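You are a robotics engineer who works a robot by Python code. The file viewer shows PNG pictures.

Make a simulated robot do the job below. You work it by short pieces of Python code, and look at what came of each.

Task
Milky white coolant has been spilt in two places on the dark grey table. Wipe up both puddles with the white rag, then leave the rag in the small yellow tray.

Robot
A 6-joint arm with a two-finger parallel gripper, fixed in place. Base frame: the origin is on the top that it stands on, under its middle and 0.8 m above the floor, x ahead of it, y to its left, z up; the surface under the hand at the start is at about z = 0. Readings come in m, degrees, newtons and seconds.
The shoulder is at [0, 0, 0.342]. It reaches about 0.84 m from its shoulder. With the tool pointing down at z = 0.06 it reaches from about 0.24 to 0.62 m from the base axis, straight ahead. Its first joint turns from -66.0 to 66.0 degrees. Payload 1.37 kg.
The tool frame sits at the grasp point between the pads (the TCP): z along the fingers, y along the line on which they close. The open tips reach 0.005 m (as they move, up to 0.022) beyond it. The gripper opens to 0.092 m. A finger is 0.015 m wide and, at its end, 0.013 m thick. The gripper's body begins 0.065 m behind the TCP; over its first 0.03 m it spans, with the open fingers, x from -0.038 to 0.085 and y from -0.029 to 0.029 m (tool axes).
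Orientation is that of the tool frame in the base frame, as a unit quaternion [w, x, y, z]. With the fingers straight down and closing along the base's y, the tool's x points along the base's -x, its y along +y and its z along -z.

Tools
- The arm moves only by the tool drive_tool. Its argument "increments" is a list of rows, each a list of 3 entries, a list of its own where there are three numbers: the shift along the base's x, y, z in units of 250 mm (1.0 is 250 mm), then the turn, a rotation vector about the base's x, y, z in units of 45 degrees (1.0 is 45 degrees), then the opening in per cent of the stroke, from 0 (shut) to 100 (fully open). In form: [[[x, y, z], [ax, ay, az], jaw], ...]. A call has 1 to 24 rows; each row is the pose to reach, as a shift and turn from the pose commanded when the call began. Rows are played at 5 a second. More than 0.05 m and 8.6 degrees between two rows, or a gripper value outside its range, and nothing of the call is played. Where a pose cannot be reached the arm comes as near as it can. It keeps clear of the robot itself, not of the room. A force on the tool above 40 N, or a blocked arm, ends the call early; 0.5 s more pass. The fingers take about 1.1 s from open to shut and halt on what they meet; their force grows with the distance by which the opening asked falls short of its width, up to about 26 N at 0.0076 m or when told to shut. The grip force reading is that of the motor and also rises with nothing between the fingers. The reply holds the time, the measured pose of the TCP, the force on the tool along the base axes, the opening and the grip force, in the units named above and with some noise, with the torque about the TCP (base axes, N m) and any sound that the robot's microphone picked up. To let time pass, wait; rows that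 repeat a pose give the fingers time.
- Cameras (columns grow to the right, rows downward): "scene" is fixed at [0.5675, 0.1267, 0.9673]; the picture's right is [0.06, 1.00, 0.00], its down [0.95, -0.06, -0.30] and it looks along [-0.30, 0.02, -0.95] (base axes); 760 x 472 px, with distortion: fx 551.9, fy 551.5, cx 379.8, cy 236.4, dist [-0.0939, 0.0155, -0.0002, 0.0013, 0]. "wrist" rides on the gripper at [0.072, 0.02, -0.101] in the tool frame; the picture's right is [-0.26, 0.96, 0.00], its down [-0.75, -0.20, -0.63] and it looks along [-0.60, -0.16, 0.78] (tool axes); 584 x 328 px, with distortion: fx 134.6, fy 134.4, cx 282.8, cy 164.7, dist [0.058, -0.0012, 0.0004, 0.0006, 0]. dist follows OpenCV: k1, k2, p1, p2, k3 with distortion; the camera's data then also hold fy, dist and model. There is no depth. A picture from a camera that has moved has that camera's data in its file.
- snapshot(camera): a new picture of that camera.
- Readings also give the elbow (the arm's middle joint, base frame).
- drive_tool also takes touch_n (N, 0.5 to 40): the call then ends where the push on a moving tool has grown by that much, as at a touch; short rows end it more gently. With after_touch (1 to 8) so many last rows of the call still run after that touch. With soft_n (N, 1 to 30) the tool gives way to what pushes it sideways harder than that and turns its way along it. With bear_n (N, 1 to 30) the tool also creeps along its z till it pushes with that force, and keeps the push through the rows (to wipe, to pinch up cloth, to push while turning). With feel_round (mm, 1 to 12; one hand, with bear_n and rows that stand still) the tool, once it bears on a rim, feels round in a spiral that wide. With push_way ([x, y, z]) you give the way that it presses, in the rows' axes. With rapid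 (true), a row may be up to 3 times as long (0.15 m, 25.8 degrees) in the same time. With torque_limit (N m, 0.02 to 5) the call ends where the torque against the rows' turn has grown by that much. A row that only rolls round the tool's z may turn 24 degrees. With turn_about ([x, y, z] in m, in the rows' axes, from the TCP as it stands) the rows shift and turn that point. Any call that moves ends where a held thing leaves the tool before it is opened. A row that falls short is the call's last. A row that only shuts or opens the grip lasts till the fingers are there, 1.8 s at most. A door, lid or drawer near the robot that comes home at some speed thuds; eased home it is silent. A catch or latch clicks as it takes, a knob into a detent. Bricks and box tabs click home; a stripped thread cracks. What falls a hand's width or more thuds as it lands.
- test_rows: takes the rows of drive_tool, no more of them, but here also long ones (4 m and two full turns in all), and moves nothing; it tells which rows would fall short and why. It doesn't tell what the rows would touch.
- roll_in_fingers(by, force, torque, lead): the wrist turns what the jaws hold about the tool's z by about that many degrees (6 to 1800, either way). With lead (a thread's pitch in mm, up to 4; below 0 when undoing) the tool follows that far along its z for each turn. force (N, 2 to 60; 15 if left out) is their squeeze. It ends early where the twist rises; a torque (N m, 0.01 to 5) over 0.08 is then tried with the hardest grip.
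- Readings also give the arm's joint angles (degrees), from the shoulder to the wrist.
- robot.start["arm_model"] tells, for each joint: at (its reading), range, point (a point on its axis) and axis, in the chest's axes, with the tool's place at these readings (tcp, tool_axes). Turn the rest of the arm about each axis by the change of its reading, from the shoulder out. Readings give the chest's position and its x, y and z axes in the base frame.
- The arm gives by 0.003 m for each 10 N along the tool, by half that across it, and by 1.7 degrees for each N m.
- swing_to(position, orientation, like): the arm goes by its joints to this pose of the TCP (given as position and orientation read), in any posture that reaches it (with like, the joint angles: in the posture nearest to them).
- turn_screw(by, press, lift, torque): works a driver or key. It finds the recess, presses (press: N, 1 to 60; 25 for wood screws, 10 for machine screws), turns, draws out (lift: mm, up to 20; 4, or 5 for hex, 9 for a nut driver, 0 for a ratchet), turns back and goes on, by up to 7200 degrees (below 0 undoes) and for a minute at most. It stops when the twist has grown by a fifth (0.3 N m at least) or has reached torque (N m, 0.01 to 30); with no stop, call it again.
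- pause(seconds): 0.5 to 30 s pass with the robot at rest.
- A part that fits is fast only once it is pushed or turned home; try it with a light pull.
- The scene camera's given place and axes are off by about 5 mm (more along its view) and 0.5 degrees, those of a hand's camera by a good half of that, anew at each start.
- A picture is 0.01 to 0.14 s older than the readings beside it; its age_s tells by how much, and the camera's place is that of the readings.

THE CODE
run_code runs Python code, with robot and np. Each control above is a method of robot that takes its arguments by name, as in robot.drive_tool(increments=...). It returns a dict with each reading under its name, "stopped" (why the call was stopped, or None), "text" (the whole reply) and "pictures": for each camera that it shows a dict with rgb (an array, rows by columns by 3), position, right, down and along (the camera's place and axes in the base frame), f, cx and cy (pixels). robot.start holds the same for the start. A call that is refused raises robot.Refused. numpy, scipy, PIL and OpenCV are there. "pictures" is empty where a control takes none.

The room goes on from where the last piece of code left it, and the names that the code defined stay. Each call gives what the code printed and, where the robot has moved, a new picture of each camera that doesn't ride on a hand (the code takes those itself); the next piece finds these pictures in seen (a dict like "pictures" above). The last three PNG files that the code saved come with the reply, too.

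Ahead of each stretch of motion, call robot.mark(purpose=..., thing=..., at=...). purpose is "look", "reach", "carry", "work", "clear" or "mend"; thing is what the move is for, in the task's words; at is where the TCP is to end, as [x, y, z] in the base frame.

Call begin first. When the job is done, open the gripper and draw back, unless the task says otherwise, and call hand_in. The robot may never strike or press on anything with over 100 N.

Request:
begin()

```text
The code runs in /workdir/runs/start0.
time_s: 0.0
position: [0.3682, 0.2905, 0.2865]
orientation: [-0.001, -0.001, 1.0, 0.0]
contact_force: [1.1, -0.2, -0.5]
torque: [0.02, 0.01, -0.02]
opening: 0.092
grasp_force: 0.1
joint angles: [-38.3, 33.7, 0.0, 92.7, 0.0, 53.7, 38.3]
elbow: [0.1768, 0.1373, 0.6218]
chest position: [-0.0008, 0.0002, 0.3421]
chest axes: [[1.0, 0.0, 0.0], [0.0, 1.0, 0.0], [0.0, 0.0, 1.0]]
at 0 s; pictures: scene
```

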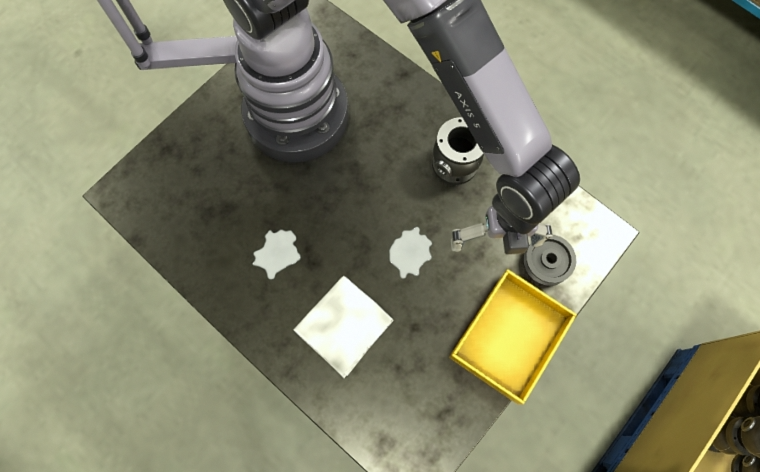

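```python
import cv2, json
from PIL import Image
print(robot.start.keys())
for k,v in robot.start.items():
    if k!='pictures': print(k, v)
s = robot.snapshot(camera="scene")
print(s.keys())
P = s['pictures']['scene']
print({k:v for k,v in P.items() if k!='rgb'})
Image.fromarray(P['rgb']).resize((1520,944),Image.LANCZOS).save('scene2.png')
w = robot.snapshot(camera="wrist")
W = w['pictures']['wrist']
print({k:v for k,v in W.items() if k!='rgb'})
Image.fromarray(W['rgb']).resize((584*2,328*2),Image.LANCZOS).save('wrist2.png')
```

```text
dict_keys(['stopped', 'text', 'time_s', 'position', 'orientation', 'contact_force', 'torque', 'opening', 'grasp_force', 'joint angles', 'elbow', 'chest position', 'chest axes', 'pictures', 'arm_model'])
stopped None
text time_s: 0.0
position: [0.3682, 0.2905, 0.2865]
orientation: [-0.001, -0.001, 1.0, 0.0]
contact_force: [1.1, -0.2, -0.5]
torque: [0.02, 0.01, -0.02]
opening: 0.092
grasp_force: 0.1
joint angles: [-38.3, 33.7, 0.0, 92.7, 0.0, 53.7, 38.3]
elbow: [0.1768, 0.1373, 0.6218]
chest position: [-0.0008, 0.0002, 0.3421]
chest axes: [[1.0, 0.0, 0.0], [0.0, 1.0, 0.0], [0.0, 0.0, 1.0]]
time_s 0.0
position [0.3682, 0.2905, 0.2865]
orientation [-0.001, -0.001, 1.0, 0.0]
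contact_force [1.1, -0.2, -0.5]
torque [0.02, 0.01, -0.02]
opening 0.092
grasp_force 0.1
joint angles [-38.3, 33.7, 0.0, 92.7, 0.0, 53.7, 38.3]
elbow [0.1768, 0.1373, 0.6218]
chest position [-0.0008, 0.0002, 0.3421]
chest axes [[1.0, 0.0, 0.0], [0.0, 1.0, 0.0], [0.0, 0.0, 1.0]]
arm_model {'at': [-38.3, 33.67, 0.0, 92.67, -0.01, 53.65, 38.32], 'range': [[-64.0, 64.0], [-84.0, 118.0], [0.0, 0.0], [2.0, 147.0], [-164.0, 164.0], [-115.0, 115.0], [-172.0, 172.0]], 'point': [[0.0, 0.0, -0.122], [0.0, 0.0, 0.0], [0.0468, 0.0369, 0.0895], [0.1758, 0.1389, 0.2814], [0.247, 0.1951, 0.2525], [0.368, 0.2907, 0.1391], [0.368, 0.2907, 0.0711]], 'axis': [[0.0, 0.0, -1.0], [-0.6198, 0.7847, 0.0], [0.0, 0.0, 0.0], [-0.6198, 0.7847, 0.0], [0.6321, 0.4993, -0.5926], [-0.6199, 0.7847, -0.0002], [0.0002, -0.0001, -1.0]], 'slides': [False, False, False, False, False, False, False], 'tcp': [0.368, 0.2906, -0.0549], 'tool_axes': [[-1.0, 0.0001, -0.0002], [0.0001, 1.0, -0.0001], [0.0002, -0.0001, -1.0]]}
dict_keys(['stopped', 'text', 'taken', 'pictures'])
{'position': array([0.5675, 0.1267, 0.9673]), 'right': array([0.0644, 0.9979, 0.    ]), 'down': array([ 0.952 , -0.0615, -0.2999]), 'along': array([-0.2992,  0.0193, -0.954 ]), 'f': 551.9, 'cx': 379.8, 'cy': 236.4, 'fy': 551.5, 'dist': array([-0.0939,  0.0155, -0.0002,  0.0013,  0.    ]), 'model': 'radial', 'age_s': 0.037}
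{'position': array([0.2965, 0.3101, 0.3869]), 'right': array([ 2.62e-01,  9.65e-01, -2.00e-04]), 'down': array([ 0.7533, -0.2044,  0.6252]), 'along': array([ 0.6033, -0.1639, -0.7805]), 'f': 134.6, 'cx': 282.8, 'cy': 164.7, 'fy': 134.4, 'dist': array([ 0.058 , -0.0012,  0.0004,  0.0006,  0.    ]), 'model': 'radial', 'age_s': 0.044}
at 0 s; pictures: scene2.png, wrist2.png
```

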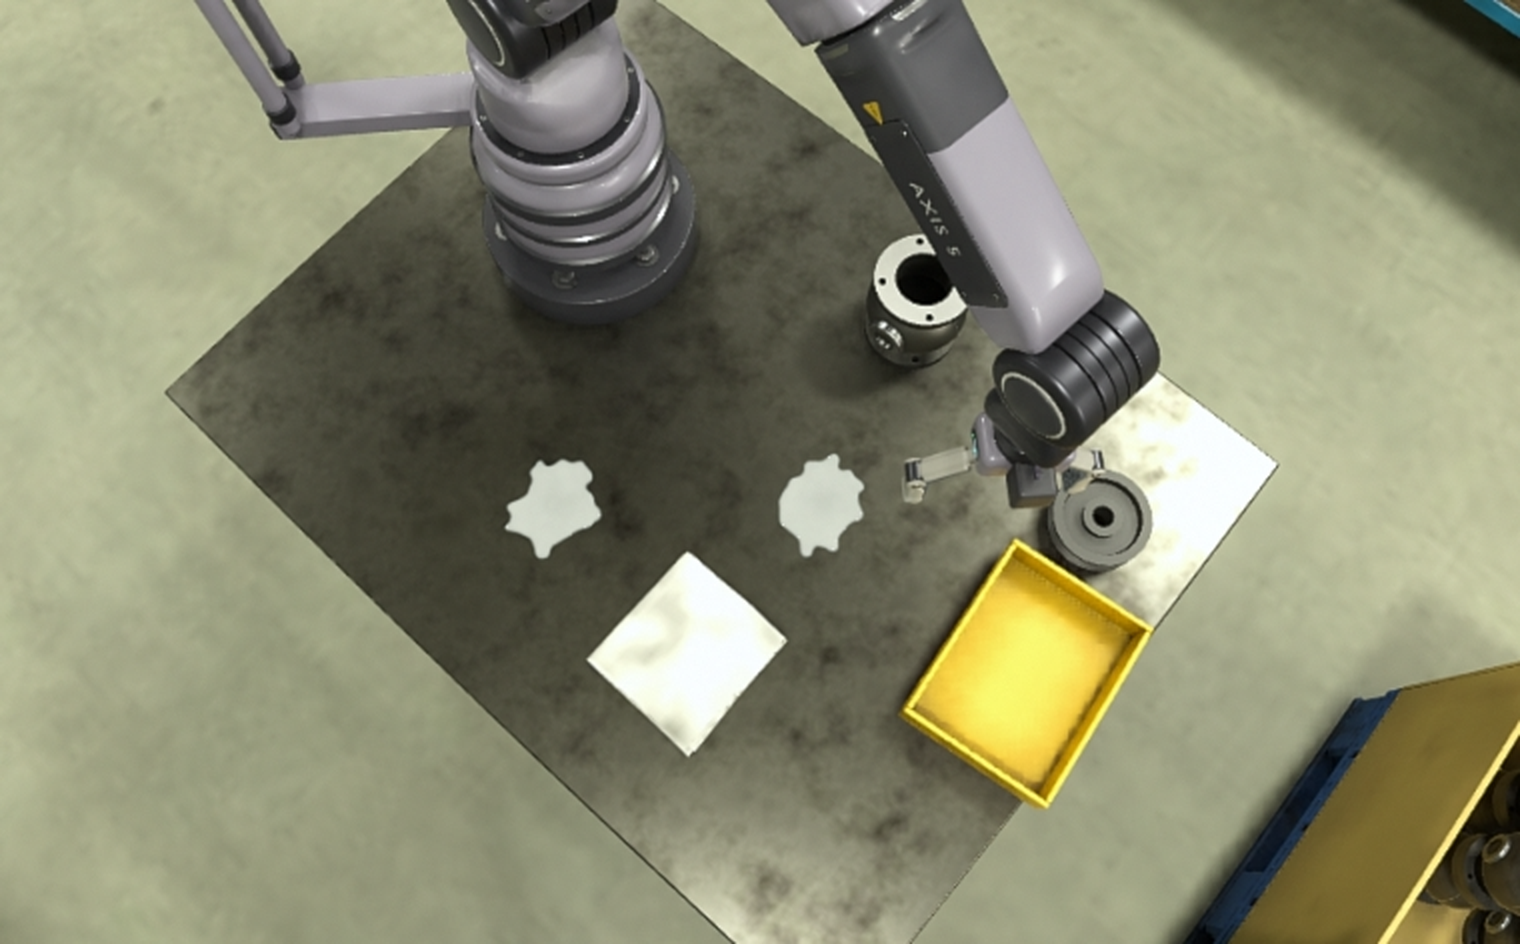

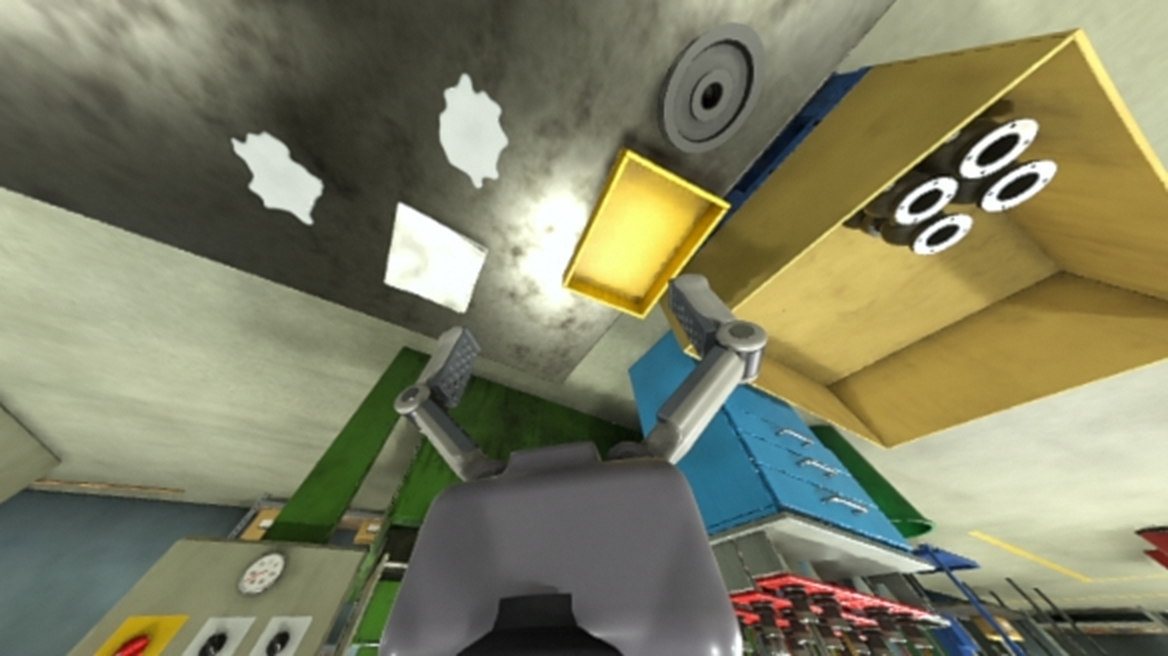

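```python
def ray(P,u,v):
    K=np.array([[P['f'],0,P['cx']],[0,P.get('fy',P['f']),P['cy']],[0,0,1]])
    p=cv2.undistortPointsIter(np.array([[[u,v]]],float),K,np.array(P['dist']),None,None,(cv2.TERM_CRITERIA_COUNT|cv2.TERM_CRITERIA_EPS,100,1e-9))[0,0]
    d=p[0]*np.array(P['right'])+p[1]*np.array(P['down'])+np.array(P['along'])
    return np.array(P['position']),d/np.linalg.norm(d)
def gp(P,u,v,z=0):
    o,d=ray(P,u,v); return o+d*(z-o[2])/d[2]
def proj(P,X):
    X=np.atleast_2d(X)-np.array(P['position'])
    c=np.stack([X@np.array(P['right']),X@np.array(P['down']),X@np.array(P['along'])],1)
    K=np.array([[P['f'],0,P['cx']],[0,P.get('fy',P['f']),P['cy']],[0,0,1]])
    return cv2.projectPoints(c,np.zeros(3),np.zeros(3),K,np.array(P['dist']))[0][:,0]
def tri(a,b):
    A=np.zeros((3,3));B=np.zeros(3)
    for o,d in (a,b):
        M=np.eye(3)-np.outer(d,d);A+=M;B+=M@o
    x=np.linalg.solve(A,B)
    return x,np.linalg.norm(np.cross(x-a[0],a[1]))
np.set_printoptions(precision=4,suppress=True)
S0=P;W0=W
pairs={'ragtop':((688,551),(399,202)),'ragR':((787,641),(487,251)),'ragB':((689,756),(464,313)),'ragL':((587,659),(384,283)),
'trayT':((1016,540),(625,149)),'trayR':((1152,629),(730,205)),'trayB':((1046,808),(642,318)),'trayL':((901,713),(562,286)),
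'p1tip':((543,557),(310,224)),'p2tip':((806,556),(478,187)),'p2top':((833,454),(466,73))}
for k,(a,b) in pairs.items():
    a=(np.array(a)+.5)/2-.5;b=(np.array(b)+.5)/2-.5
    print(k,gp(S0,*a),gp(W0,*b),tri(ray(S0,*a),ray(W0,*b)))
def ortho(P,x0,x1,y0,y1,z=0,res=0.0005):
    xs=np.arange(x0,x1,res);ys=np.arange(y0,y1,res)
    X,Y=np.meshgrid(xs,ys,indexing='ij')
    uv=proj(P,np.stack([X.ravel(),Y.ravel(),np.full(X.size,z)],1)).reshape(X.shape+(2,)).astype(np.float32)
    return cv2.remap(P['rgb'],uv[...,0],uv[...,1],cv2.INTER_CUBIC)
def grid(im,x0,y0,res=0.0005,step=0.05):
    im=im.copy()
    for x in np.arange(np.ceil(x0/step)*step,x0+im.shape[0]*res,step):
        r=int((x-x0)/res);cv2.line(im,(0,r),(12,r),(255,0,0),1);cv2.putText(im,'%.2f'%x,(14,r+4),0,0.4,(255,80,80),1)
        for y in np.arange(np.ceil(y0/step)*step,y0+im.shape[1]*res,step):
            c=int((y-y0)/res);cv2.circle(im,(c,r),1,(255,0,0),-1)
    for y in np.arange(np.ceil(y0/step)*step,y0+im.shape[1]*res,step):
        c=int((y-y0)/res);cv2.putText(im,'%.2f'%y,(c-14,12),0,0.4,(255,80,80),1)
    return im
Image.fromarray(grid(ortho(S0,0.1,0.65,-0.2,0.55),0.1,-0.2)).save('o.png')
Image.fromarray(S0['rgb'][260:390,280:410]).resize((1040,1040),Image.BICUBIC).save('rag.png')
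```

```text
ragtop [0.3331 0.0768 0.    ] [0.332  0.0747 0.    ] (array([0.3327, 0.0764, 0.0018]), np.float64(0.0010084515846327136))
ragR [0.4199 0.1599 0.    ] [0.4203 0.1551 0.    ] (array([0.4196, 0.1585, 0.0054]), np.float64(0.0016117612300234573))
ragB [0.5134 0.0691 0.    ] [0.5126 0.0673 0.    ] (array([0.5128, 0.0685, 0.0007]), np.float64(0.0009618318553334458))
ragL [ 0.4248 -0.0163  0.    ] [ 0.4283 -0.024   0.    ] (array([ 0.4256, -0.0153,  0.0094]), np.float64(0.0007063788998776669))
trayT [0.3423 0.3734 0.    ] [0.3502 0.3671 0.    ] (array([0.3475, 0.3654, 0.024 ]), np.float64(0.001887031238398319))
trayR [0.4318 0.485  0.    ] [0.4489 0.4912 0.    ] (array([0.436 , 0.4743, 0.0327]), np.float64(0.001426829152316851))
trayB [0.5775 0.3693 0.    ] [0.6046 0.3655 0.    ] (array([0.5772, 0.3606, 0.0345]), np.float64(1.3137955127535019e-05))
trayL [0.4889 0.2537 0.    ] [0.5054 0.2464 0.    ] (array([0.4911, 0.2505, 0.0262]), np.float64(0.0002457581475063021))
p1tip [ 0.3305 -0.0542  0.    ] [ 0.3287 -0.0559 -0.    ] (array([ 0.3296, -0.0545,  0.0007]), np.float64(0.0011386085789209456))
p2tip [0.3445 0.1824 0.    ] [0.3409 0.1817 0.    ] (array([ 0.3424,  0.1816, -0.0038]), np.float64(0.0015733745691680827))
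p2top [0.2498 0.2147 0.    ] [0.2467 0.2184 0.    ] (array([ 0.2454,  0.2156, -0.0124]), np.float64(0.0003442057753981447))
at 0 s; pictures: o.png, rag.png
```

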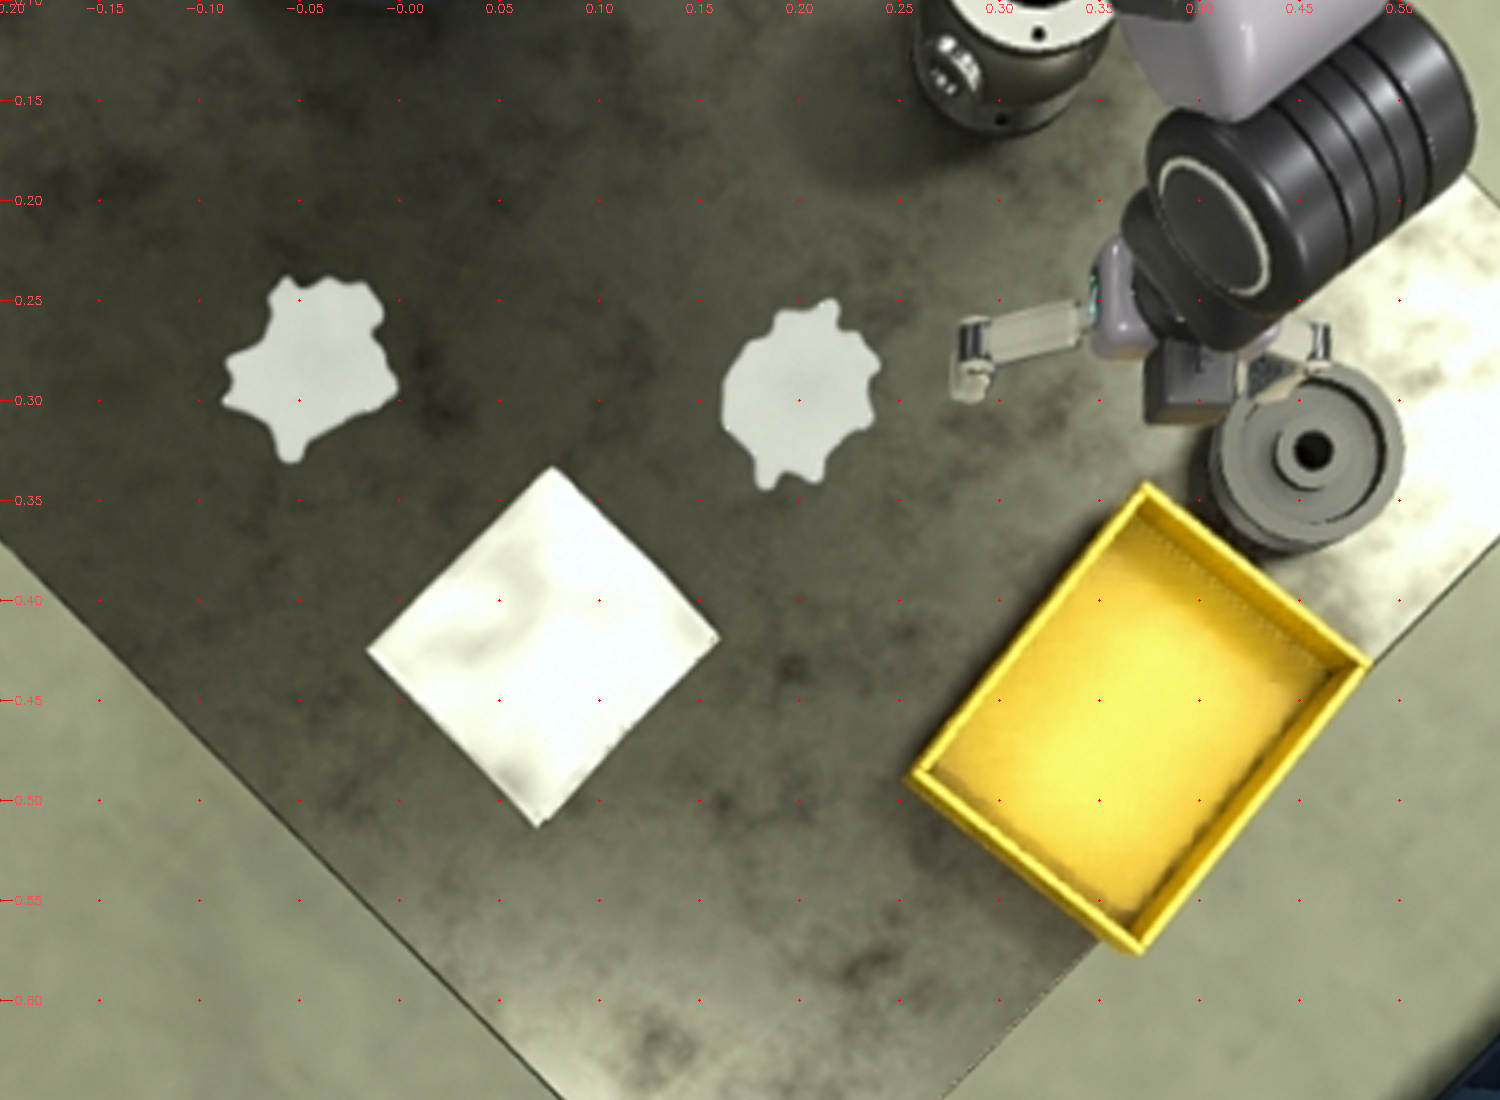

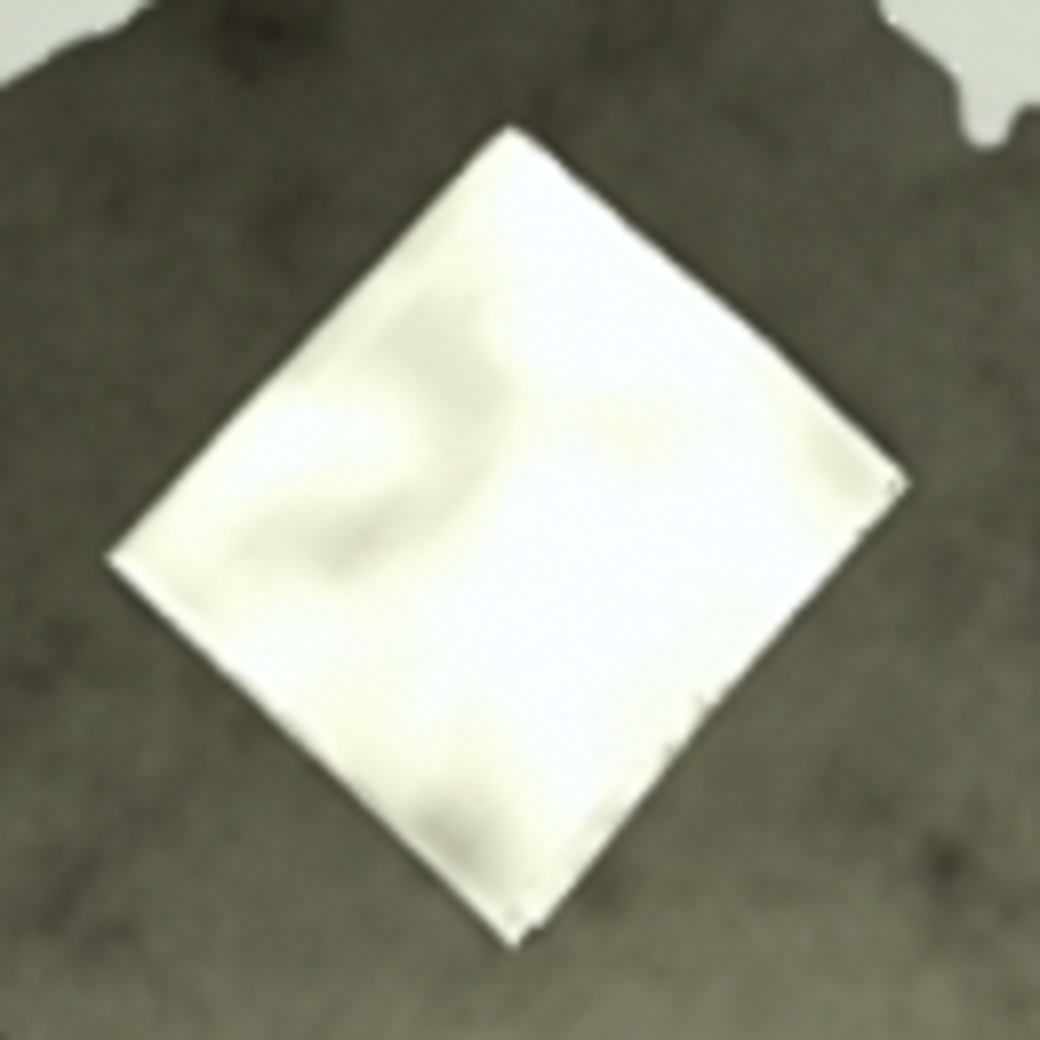

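```python
from scipy.spatial.transform import Rotation as R
cur=np.array([0.368,0.2906,0.2870])
def row(p,yaw=0,jaw=0,base=None):
    b=cur if base is None else base
    return [list((np.array(p)-b)/0.25),[0,0,yaw/45],jaw]
for p,yaw in [((0.423,0.072,0.02),0),((0.26,-0.04,0.022),0),((0.24,-0.04,0.022),0),((0.23,-0.04,0.022),0),((0.22,-0.04,0.022),0),((0.25,0.2,0.022),30),((0.463,0.363,0.06),40)]:
    try:
        r=robot.test_rows(increments=[row(p,yaw)])
        print(p,r['text'])
    except Exception as e: print(p,e)
# valve
for z in (0.06,0.08,0.1,0.12):
    print(z,gp(S0,461,140,z),gp(S0,436,140,z))
print(gp(S0,456,183,0),gp(S0,456,183,0.01))
Image.fromarray(W0['rgb'][60:260,160:420]).resize((1300,1000),Image.BICUBIC).save('w.png')
Image.fromarray(S0['rgb'][90:300,400:620]).resize((1100,1050),Image.BICUBIC).save('s.png')
```

```text
(0.423, 0.072, 0.02) every row is in reach
(0.26, -0.04, 0.022) every row is in reach
(0.24, -0.04, 0.022) every row is in reach
(0.23, -0.04, 0.022) every row is in reach
(0.22, -0.04, 0.022) every row is in reach
(0.25, 0.2, 0.022) every row is in reach
(0.463, 0.363, 0.06) every row is in reach
0.06 [0.1077 0.3054 0.06  ] [0.1049 0.2596 0.06  ]
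0.08 [0.1178 0.3014 0.08  ] [0.1151 0.2566 0.08  ]
0.1 [0.1279 0.2975 0.1   ] [0.1253 0.2537 0.1   ]
0.12 [0.1381 0.2936 0.12  ] [0.1355 0.2508 0.12  ]
[0.1673 0.2975 0.    ] [0.1714 0.2957 0.01  ]
at 0 s; pictures: scene, w.png, s.png
```

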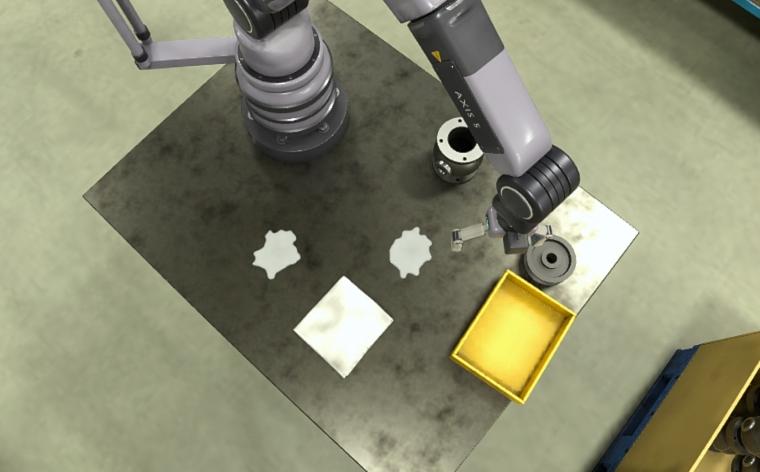

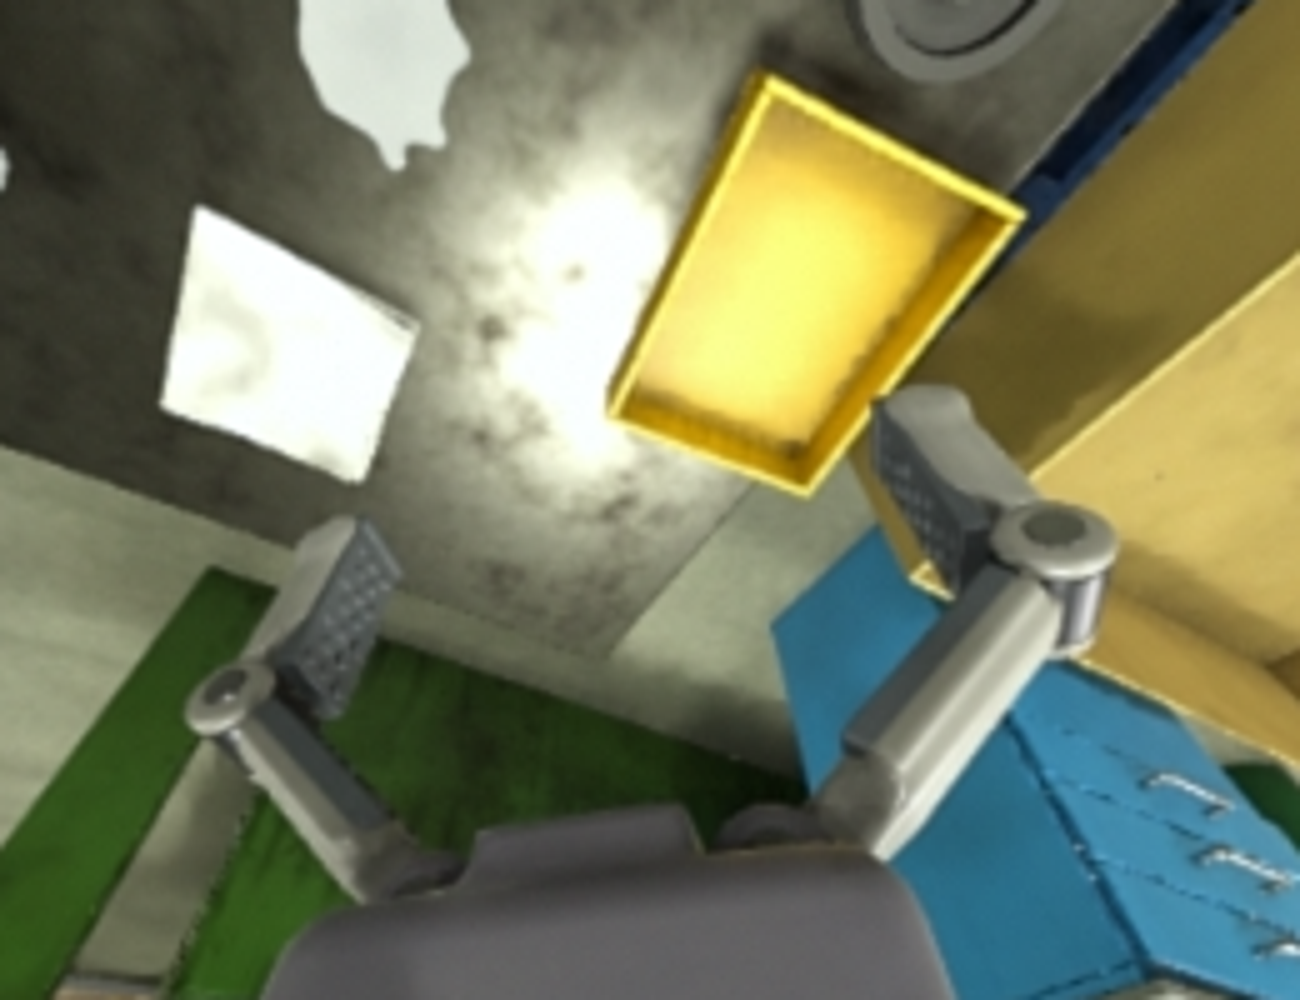

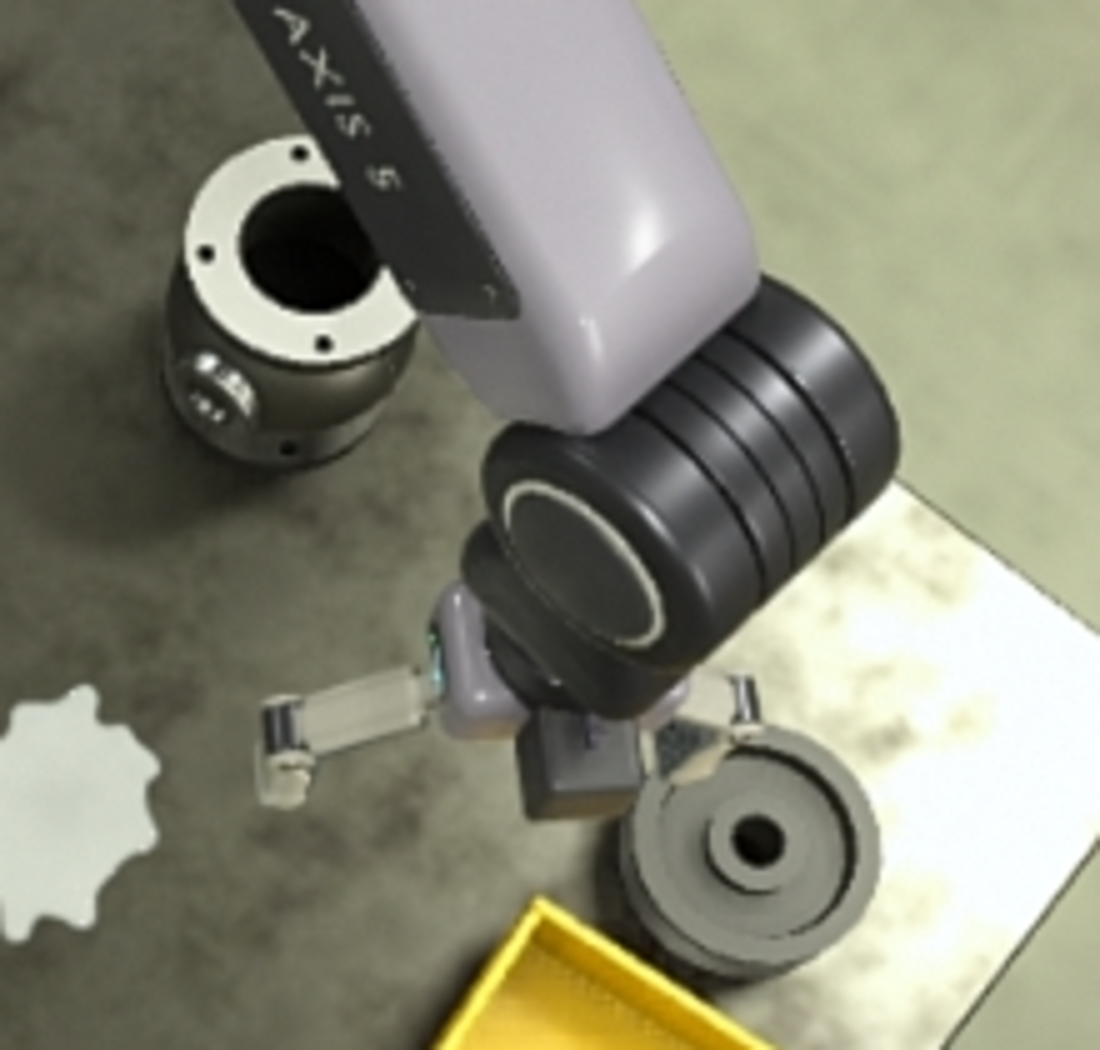

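```python
state={'p':np.array([0.368,0.2906,0.2870]),'yaw':0.0,'jaw':100}
def ease(n):
    t=np.arange(1,n+1)/n
    return 0.5-0.5*np.cos(np.pi*t)
def bez(pts,ts):
    pts=[np.array(p,float) for p in pts]
    out=[]
    for t in ts:
        q=pts
        while len(q)>1: q=[(1-t)*a+t*b for a,b in zip(q[:-1],q[1:])]
        out.append(q[0])
    return np.array(out)
def show(r):
    print(r['text'])
def play(ps,yaws=None,jaws=None,**kw):
    n=len(ps)
    yaws=[state['yaw']]*n if yaws is None else yaws
    jaws=[state['jaw']]*n if jaws is None else jaws
    rows=[[[float(v) for v in (np.array(p)-state['p'])/0.25],[0,0,float((y-state['yaw'])/45)],float(j)] for p,y,j in zip(ps,yaws,jaws)]
    r=robot.drive_tool(increments=rows,**kw)
    state['p']=np.array(ps[-1],float);state['yaw']=float(yaws[-1]);state['jaw']=float(jaws[-1])
    if r['stopped'] or 'bear_n' in kw or 'touch_n' in kw:
        state['p']=np.array(r['position'],float)
    show(r)
    return r
def wpic(name='w.png',k=2):
    W=robot.snapshot(camera='wrist')['pictures']['wrist']
    Image.fromarray(W['rgb']).resize((584*k,328*k),Image.BICUBIC).save(name); return W
def spic(name='o.png',box=(0.15,0.6,-0.18,0.42)):
    S=robot.snapshot(camera='scene')['pictures']['scene']
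    Image.fromarray(grid(ortho(S,*box),box[0],box[2])).save(name); return S
goal=np.array([0.422,0.071,0.045])
robot.mark(purpose='reach',thing='white rag',at=[0.422,0.071,0.022])
ts=ease(13)
ps=bez([state['p'],goal+[0,0,0.12],goal],ts)
print(np.linalg.norm(np.diff(np.vstack([state['p'],ps]),axis=0),axis=1).max())
r=play(ps,jaws=100+(62-100)*ts)
W1=wpic(k=3)
```

```text
0.04377504448583725
time_s: 2.9
position: [0.423, 0.0702, 0.0445]
orientation: [-0.001, 0.0, 1.0, 0.002]
contact_force: [0.4, -0.3, 0.4]
torque: [-0.01, 0.0, -0.03]
opening: 0.0572
grasp_force: 0.1
joint angles: [-9.4, 58.8, 0.0, 105.2, 0.7, 16.1, 8.7]
elbow: [0.3148, 0.0537, 0.502]
joints allow a turn about the tool's z of: [160.0, -180.0]
chest position: [-0.0008, 0.0002, 0.3421]
chest axes: [[1.0, 0.0, 0.0], [0.0, 1.0, 0.0], [0.0, 0.0, 1.0]]
at 3 s; pictures: scene, w.png
```

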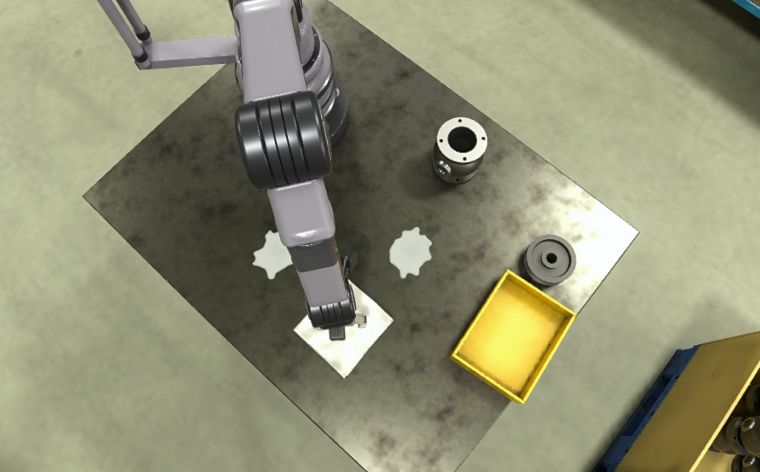

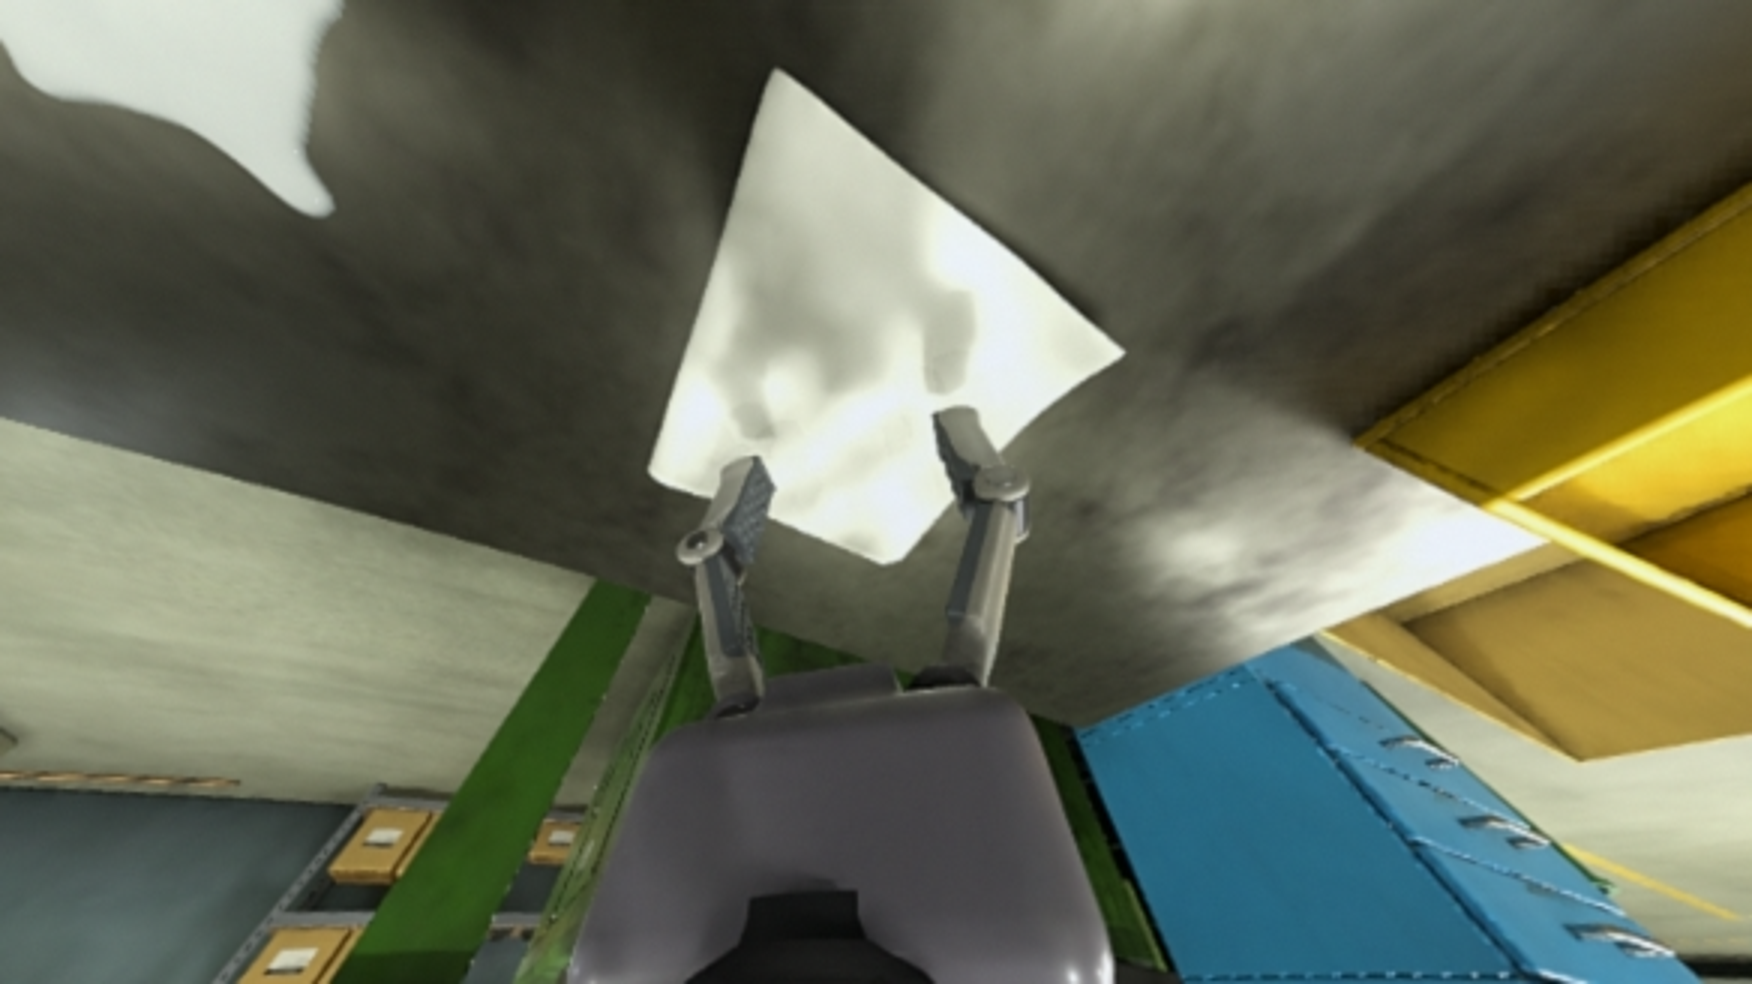

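```python
for uv in [(936,412),(757,457)]:
    o,d=ray(W1,*( (np.array(uv)+.5)/3-.5)); print(o+d*(0.423-0.0075-o[0])/d[0])
for k,uv in {'ragtop':(777,67),'ragR':(1126,352),'ragB':(892,565),'ragL':(648,470),'p1tip':(325,215)}.items():
    a=(np.array(pairs[k][0])+.5)/2-.5
    print(k,tri(ray(S0,*a),ray(W1,*((np.array(uv)+.5)/3-.5))))
p0=state['p'].copy()
ps=[p0+[0,0,-0.005*i] for i in range(1,8)]
r=play(ps,touch_n=4)
W2=wpic(k=3)
```

```text
[0.4155 0.0997 0.0291]
[0.4155 0.0395 0.0306]
ragtop (array([ 0.3285,  0.0753, -0.0184]), np.float64(0.0005520079118771486))
ragR (array([0.4209, 0.1605, 0.0123]), np.float64(0.0013957613796863435))
ragB (array([0.5134, 0.0688, 0.001 ]), np.float64(0.0004302810685719114))
ragL (array([ 0.4248, -0.0164,  0.0051]), np.float64(0.0011698054701339258))
p1tip (array([ 0.3299, -0.0541,  0.0012]), np.float64(0.0008889617839520119))
time_s: 4.8
position: [0.4219, 0.0706, 0.0201]
orientation: [-0.001, 0.0, 1.0, 0.001]
contact_force: [0.1, -0.8, 1.8]
torque: [-0.04, 0.02, 0.0]
opening: 0.0572
grasp_force: 0.3
joint angles: [-9.5, 62.4, 0.0, 103.8, 0.7, 14.0, 8.8]
elbow: [0.3292, 0.0538, 0.4813]
joints allow a turn about the tool's z of: [160.0, -180.0]
chest position: [-0.0008, 0.0002, 0.3421]
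chest axes: [[1.0, 0.0, 0.0], [0.0, 1.0, 0.0], [0.0, 0.0, 1.0]]
stopped in row 7: the force on the tool changed by as much as was asked; the commanded pose now lies on the row's line, as far along as the tool got
at 5 s; pictures: scene, w.png
```

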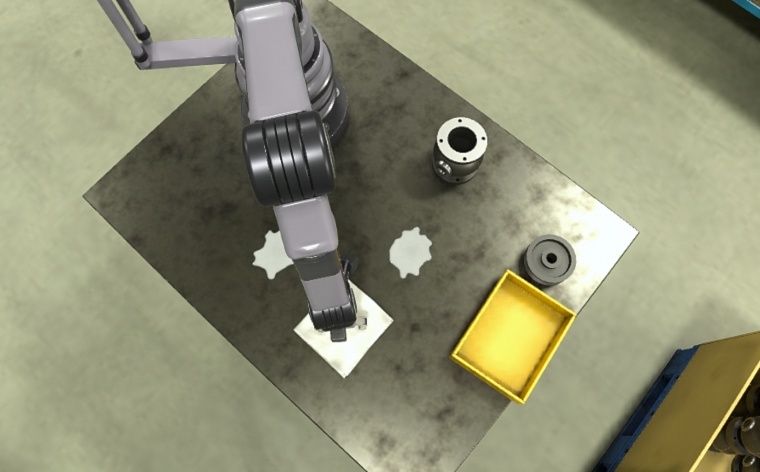

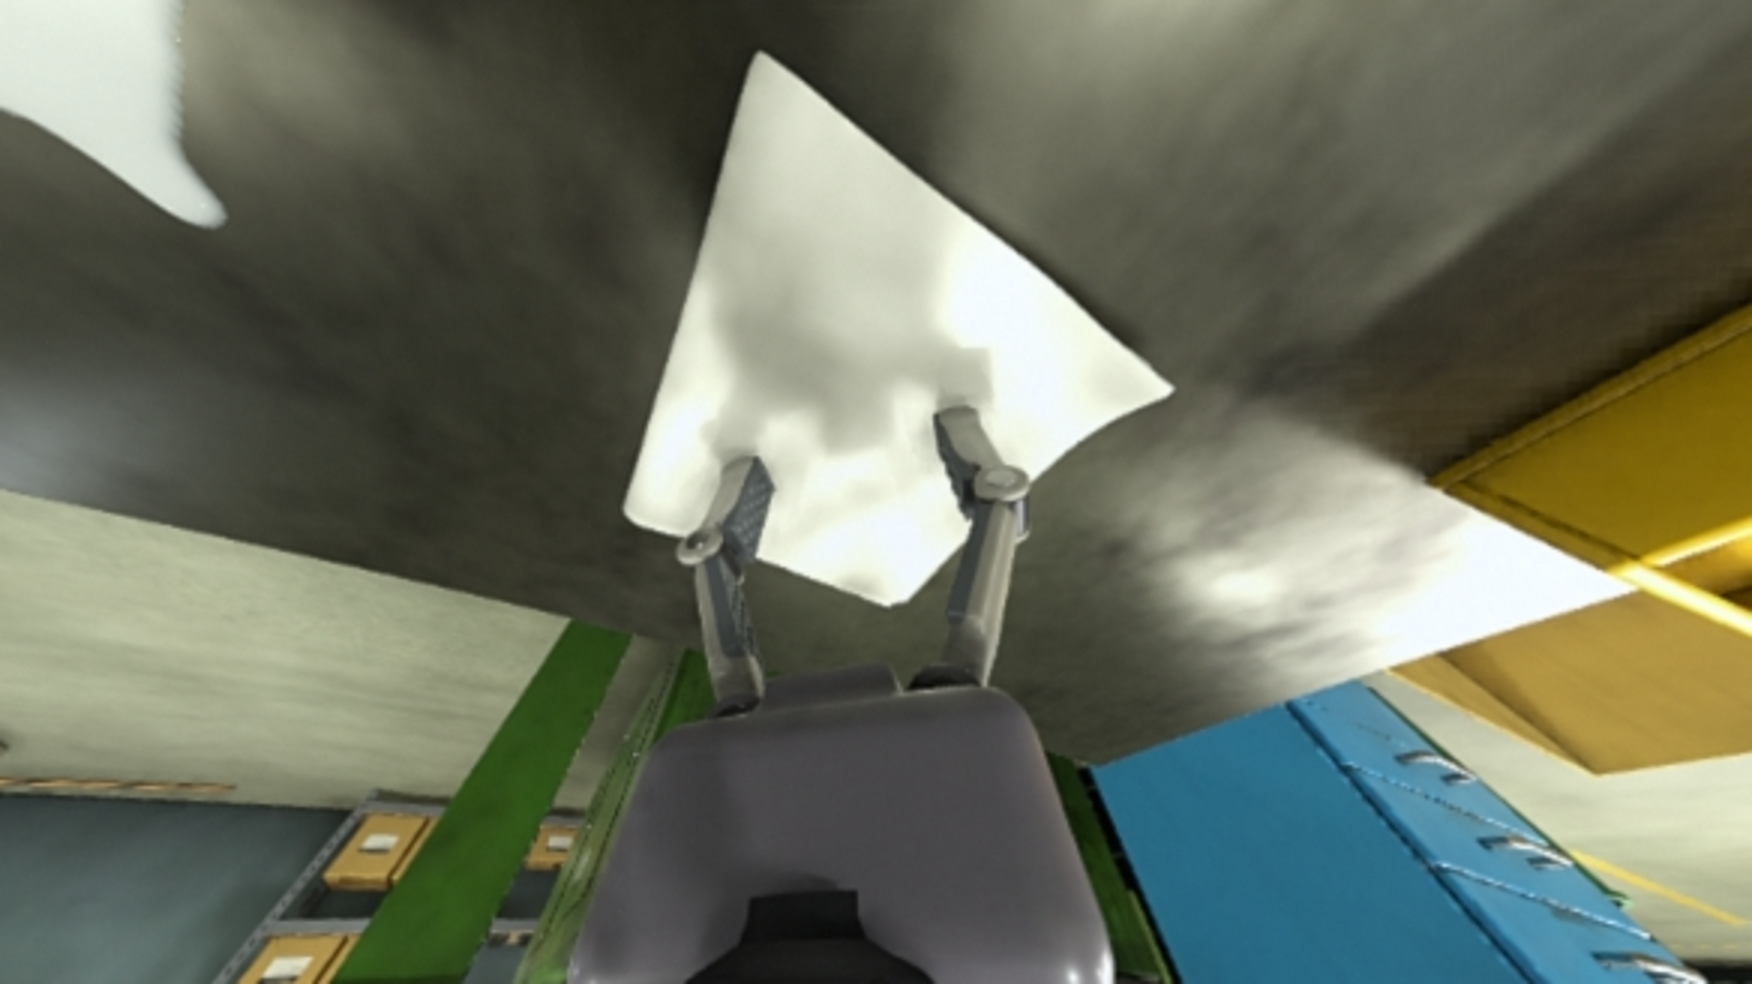

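```python
p0=state['p'].copy()
jaws=[62,52,42,32,22,12,0,0,0]
r=play([p0]*len(jaws),jaws=jaws,bear_n=5)
W3=wpic(k=3)
S=spic()
```

```text
time_s: 7.9
position: [0.4228, 0.0707, 0.0253]
orientation: [0.003, 0.0, 1.0, 0.002]
contact_force: [-0.9, -1.0, 4.2]
mean force: [-0.11, 0.15, 6.39]
torque: [0.03, 0.03, -0.01]
opening: 0.0055
grasp_force: 15.1
joint angles: [-9.5, 61.7, 0.0, 104.3, 0.5, 13.7, 8.9]
elbow: [0.3263, 0.0535, 0.4828]
joints allow a turn about the tool's z of: [160.0, -180.0]
chest position: [-0.0008, 0.0002, 0.3421]
chest axes: [[1.0, 0.0, 0.0], [0.0, 1.0, 0.0], [0.0, 0.0, 1.0]]
at 8 s; pictures: scene, w.png, o.png
```

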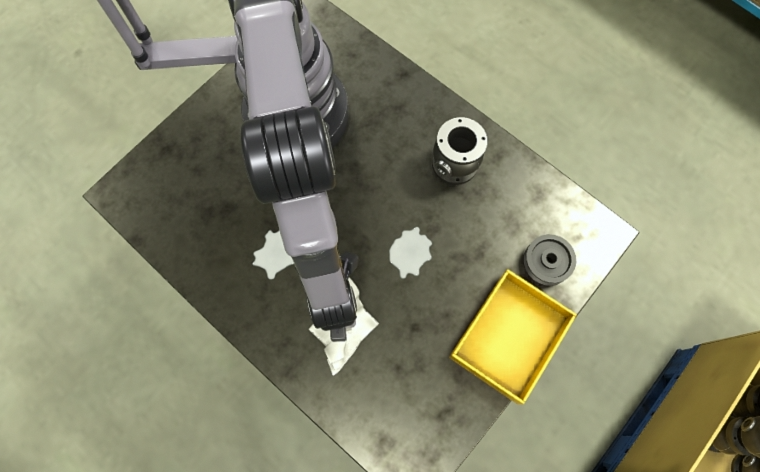

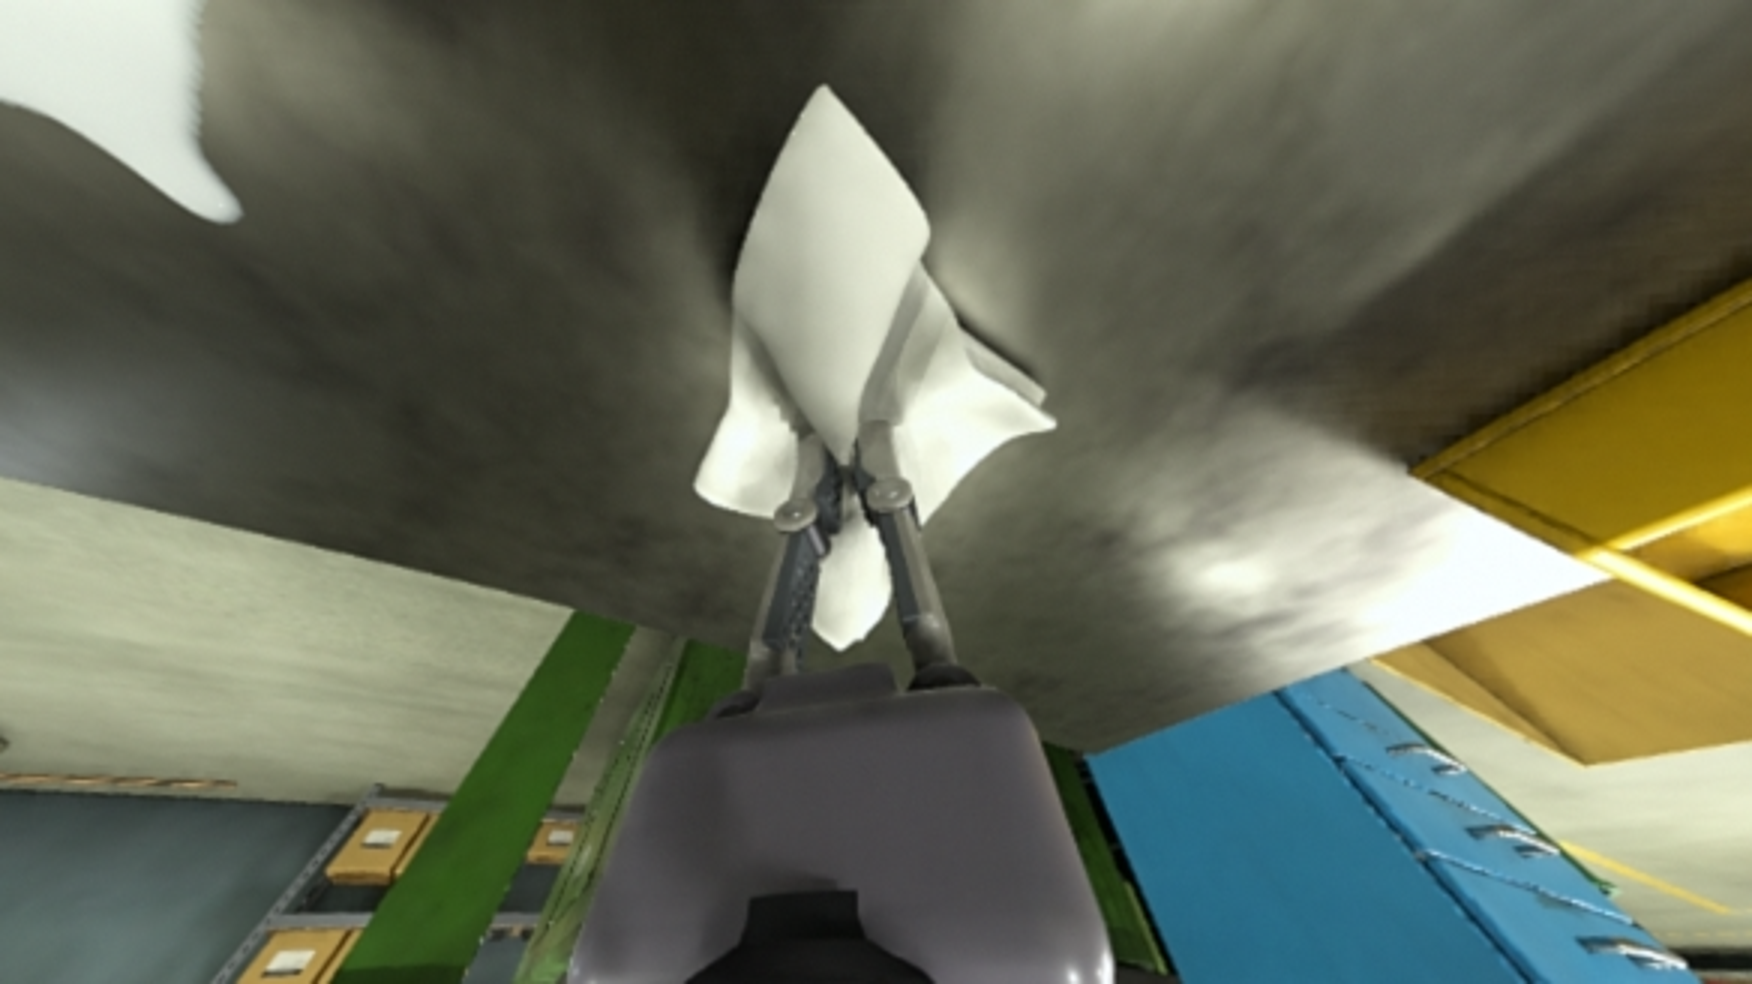

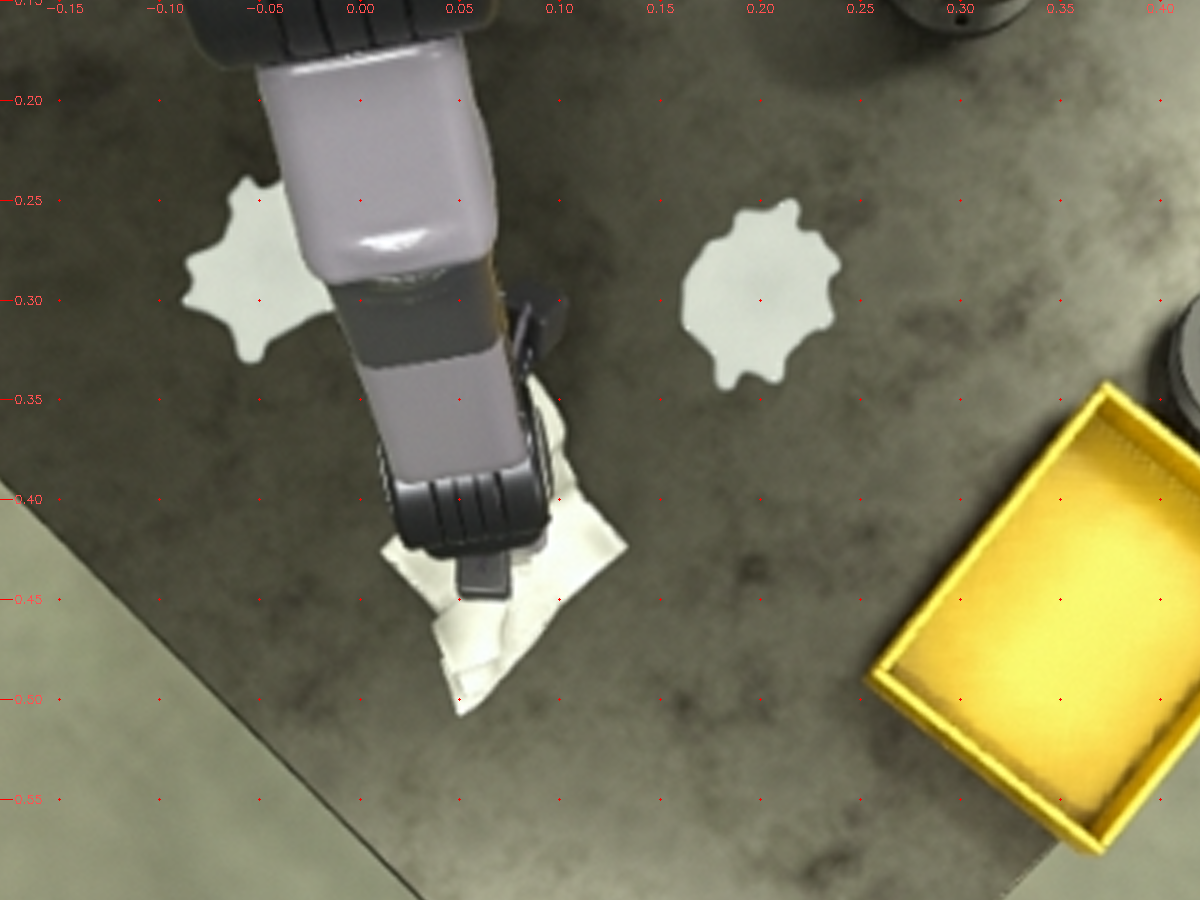

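```python
goal=np.array([0.338,-0.045,0.030])
robot.mark(purpose='carry',thing='white rag',at=[0.338,-0.045,0.026])
p0=state['p'].copy()
ps=bez([p0,p0+[0,0,0.05],goal+[0.02,0.02,0.045],goal],ease(10))
r=play(ps)
W4=wpic(k=3)
S=spic()
```

```text
time_s: 10.2
position: [0.3371, -0.0444, 0.0293]
orientation: [-0.001, 0.0, 1.0, 0.001]
contact_force: [0.2, 1.1, 0.9]
torque: [0.01, -0.01, 0.02]
opening: 0.0055
grasp_force: 15.8
joint angles: [7.6, 58.0, 0.0, 124.1, -1.0, -2.0, -6.7]
elbow: [0.3167, -0.0418, 0.5057]
joints allow a turn about the tool's z of: [200.0, -180.0]
chest position: [-0.0008, 0.0002, 0.3421]
chest axes: [[1.0, 0.0, 0.0], [0.0, 1.0, 0.0], [0.0, 0.0, 1.0]]
at 10 s; pictures: scene, w.png, o.png
```

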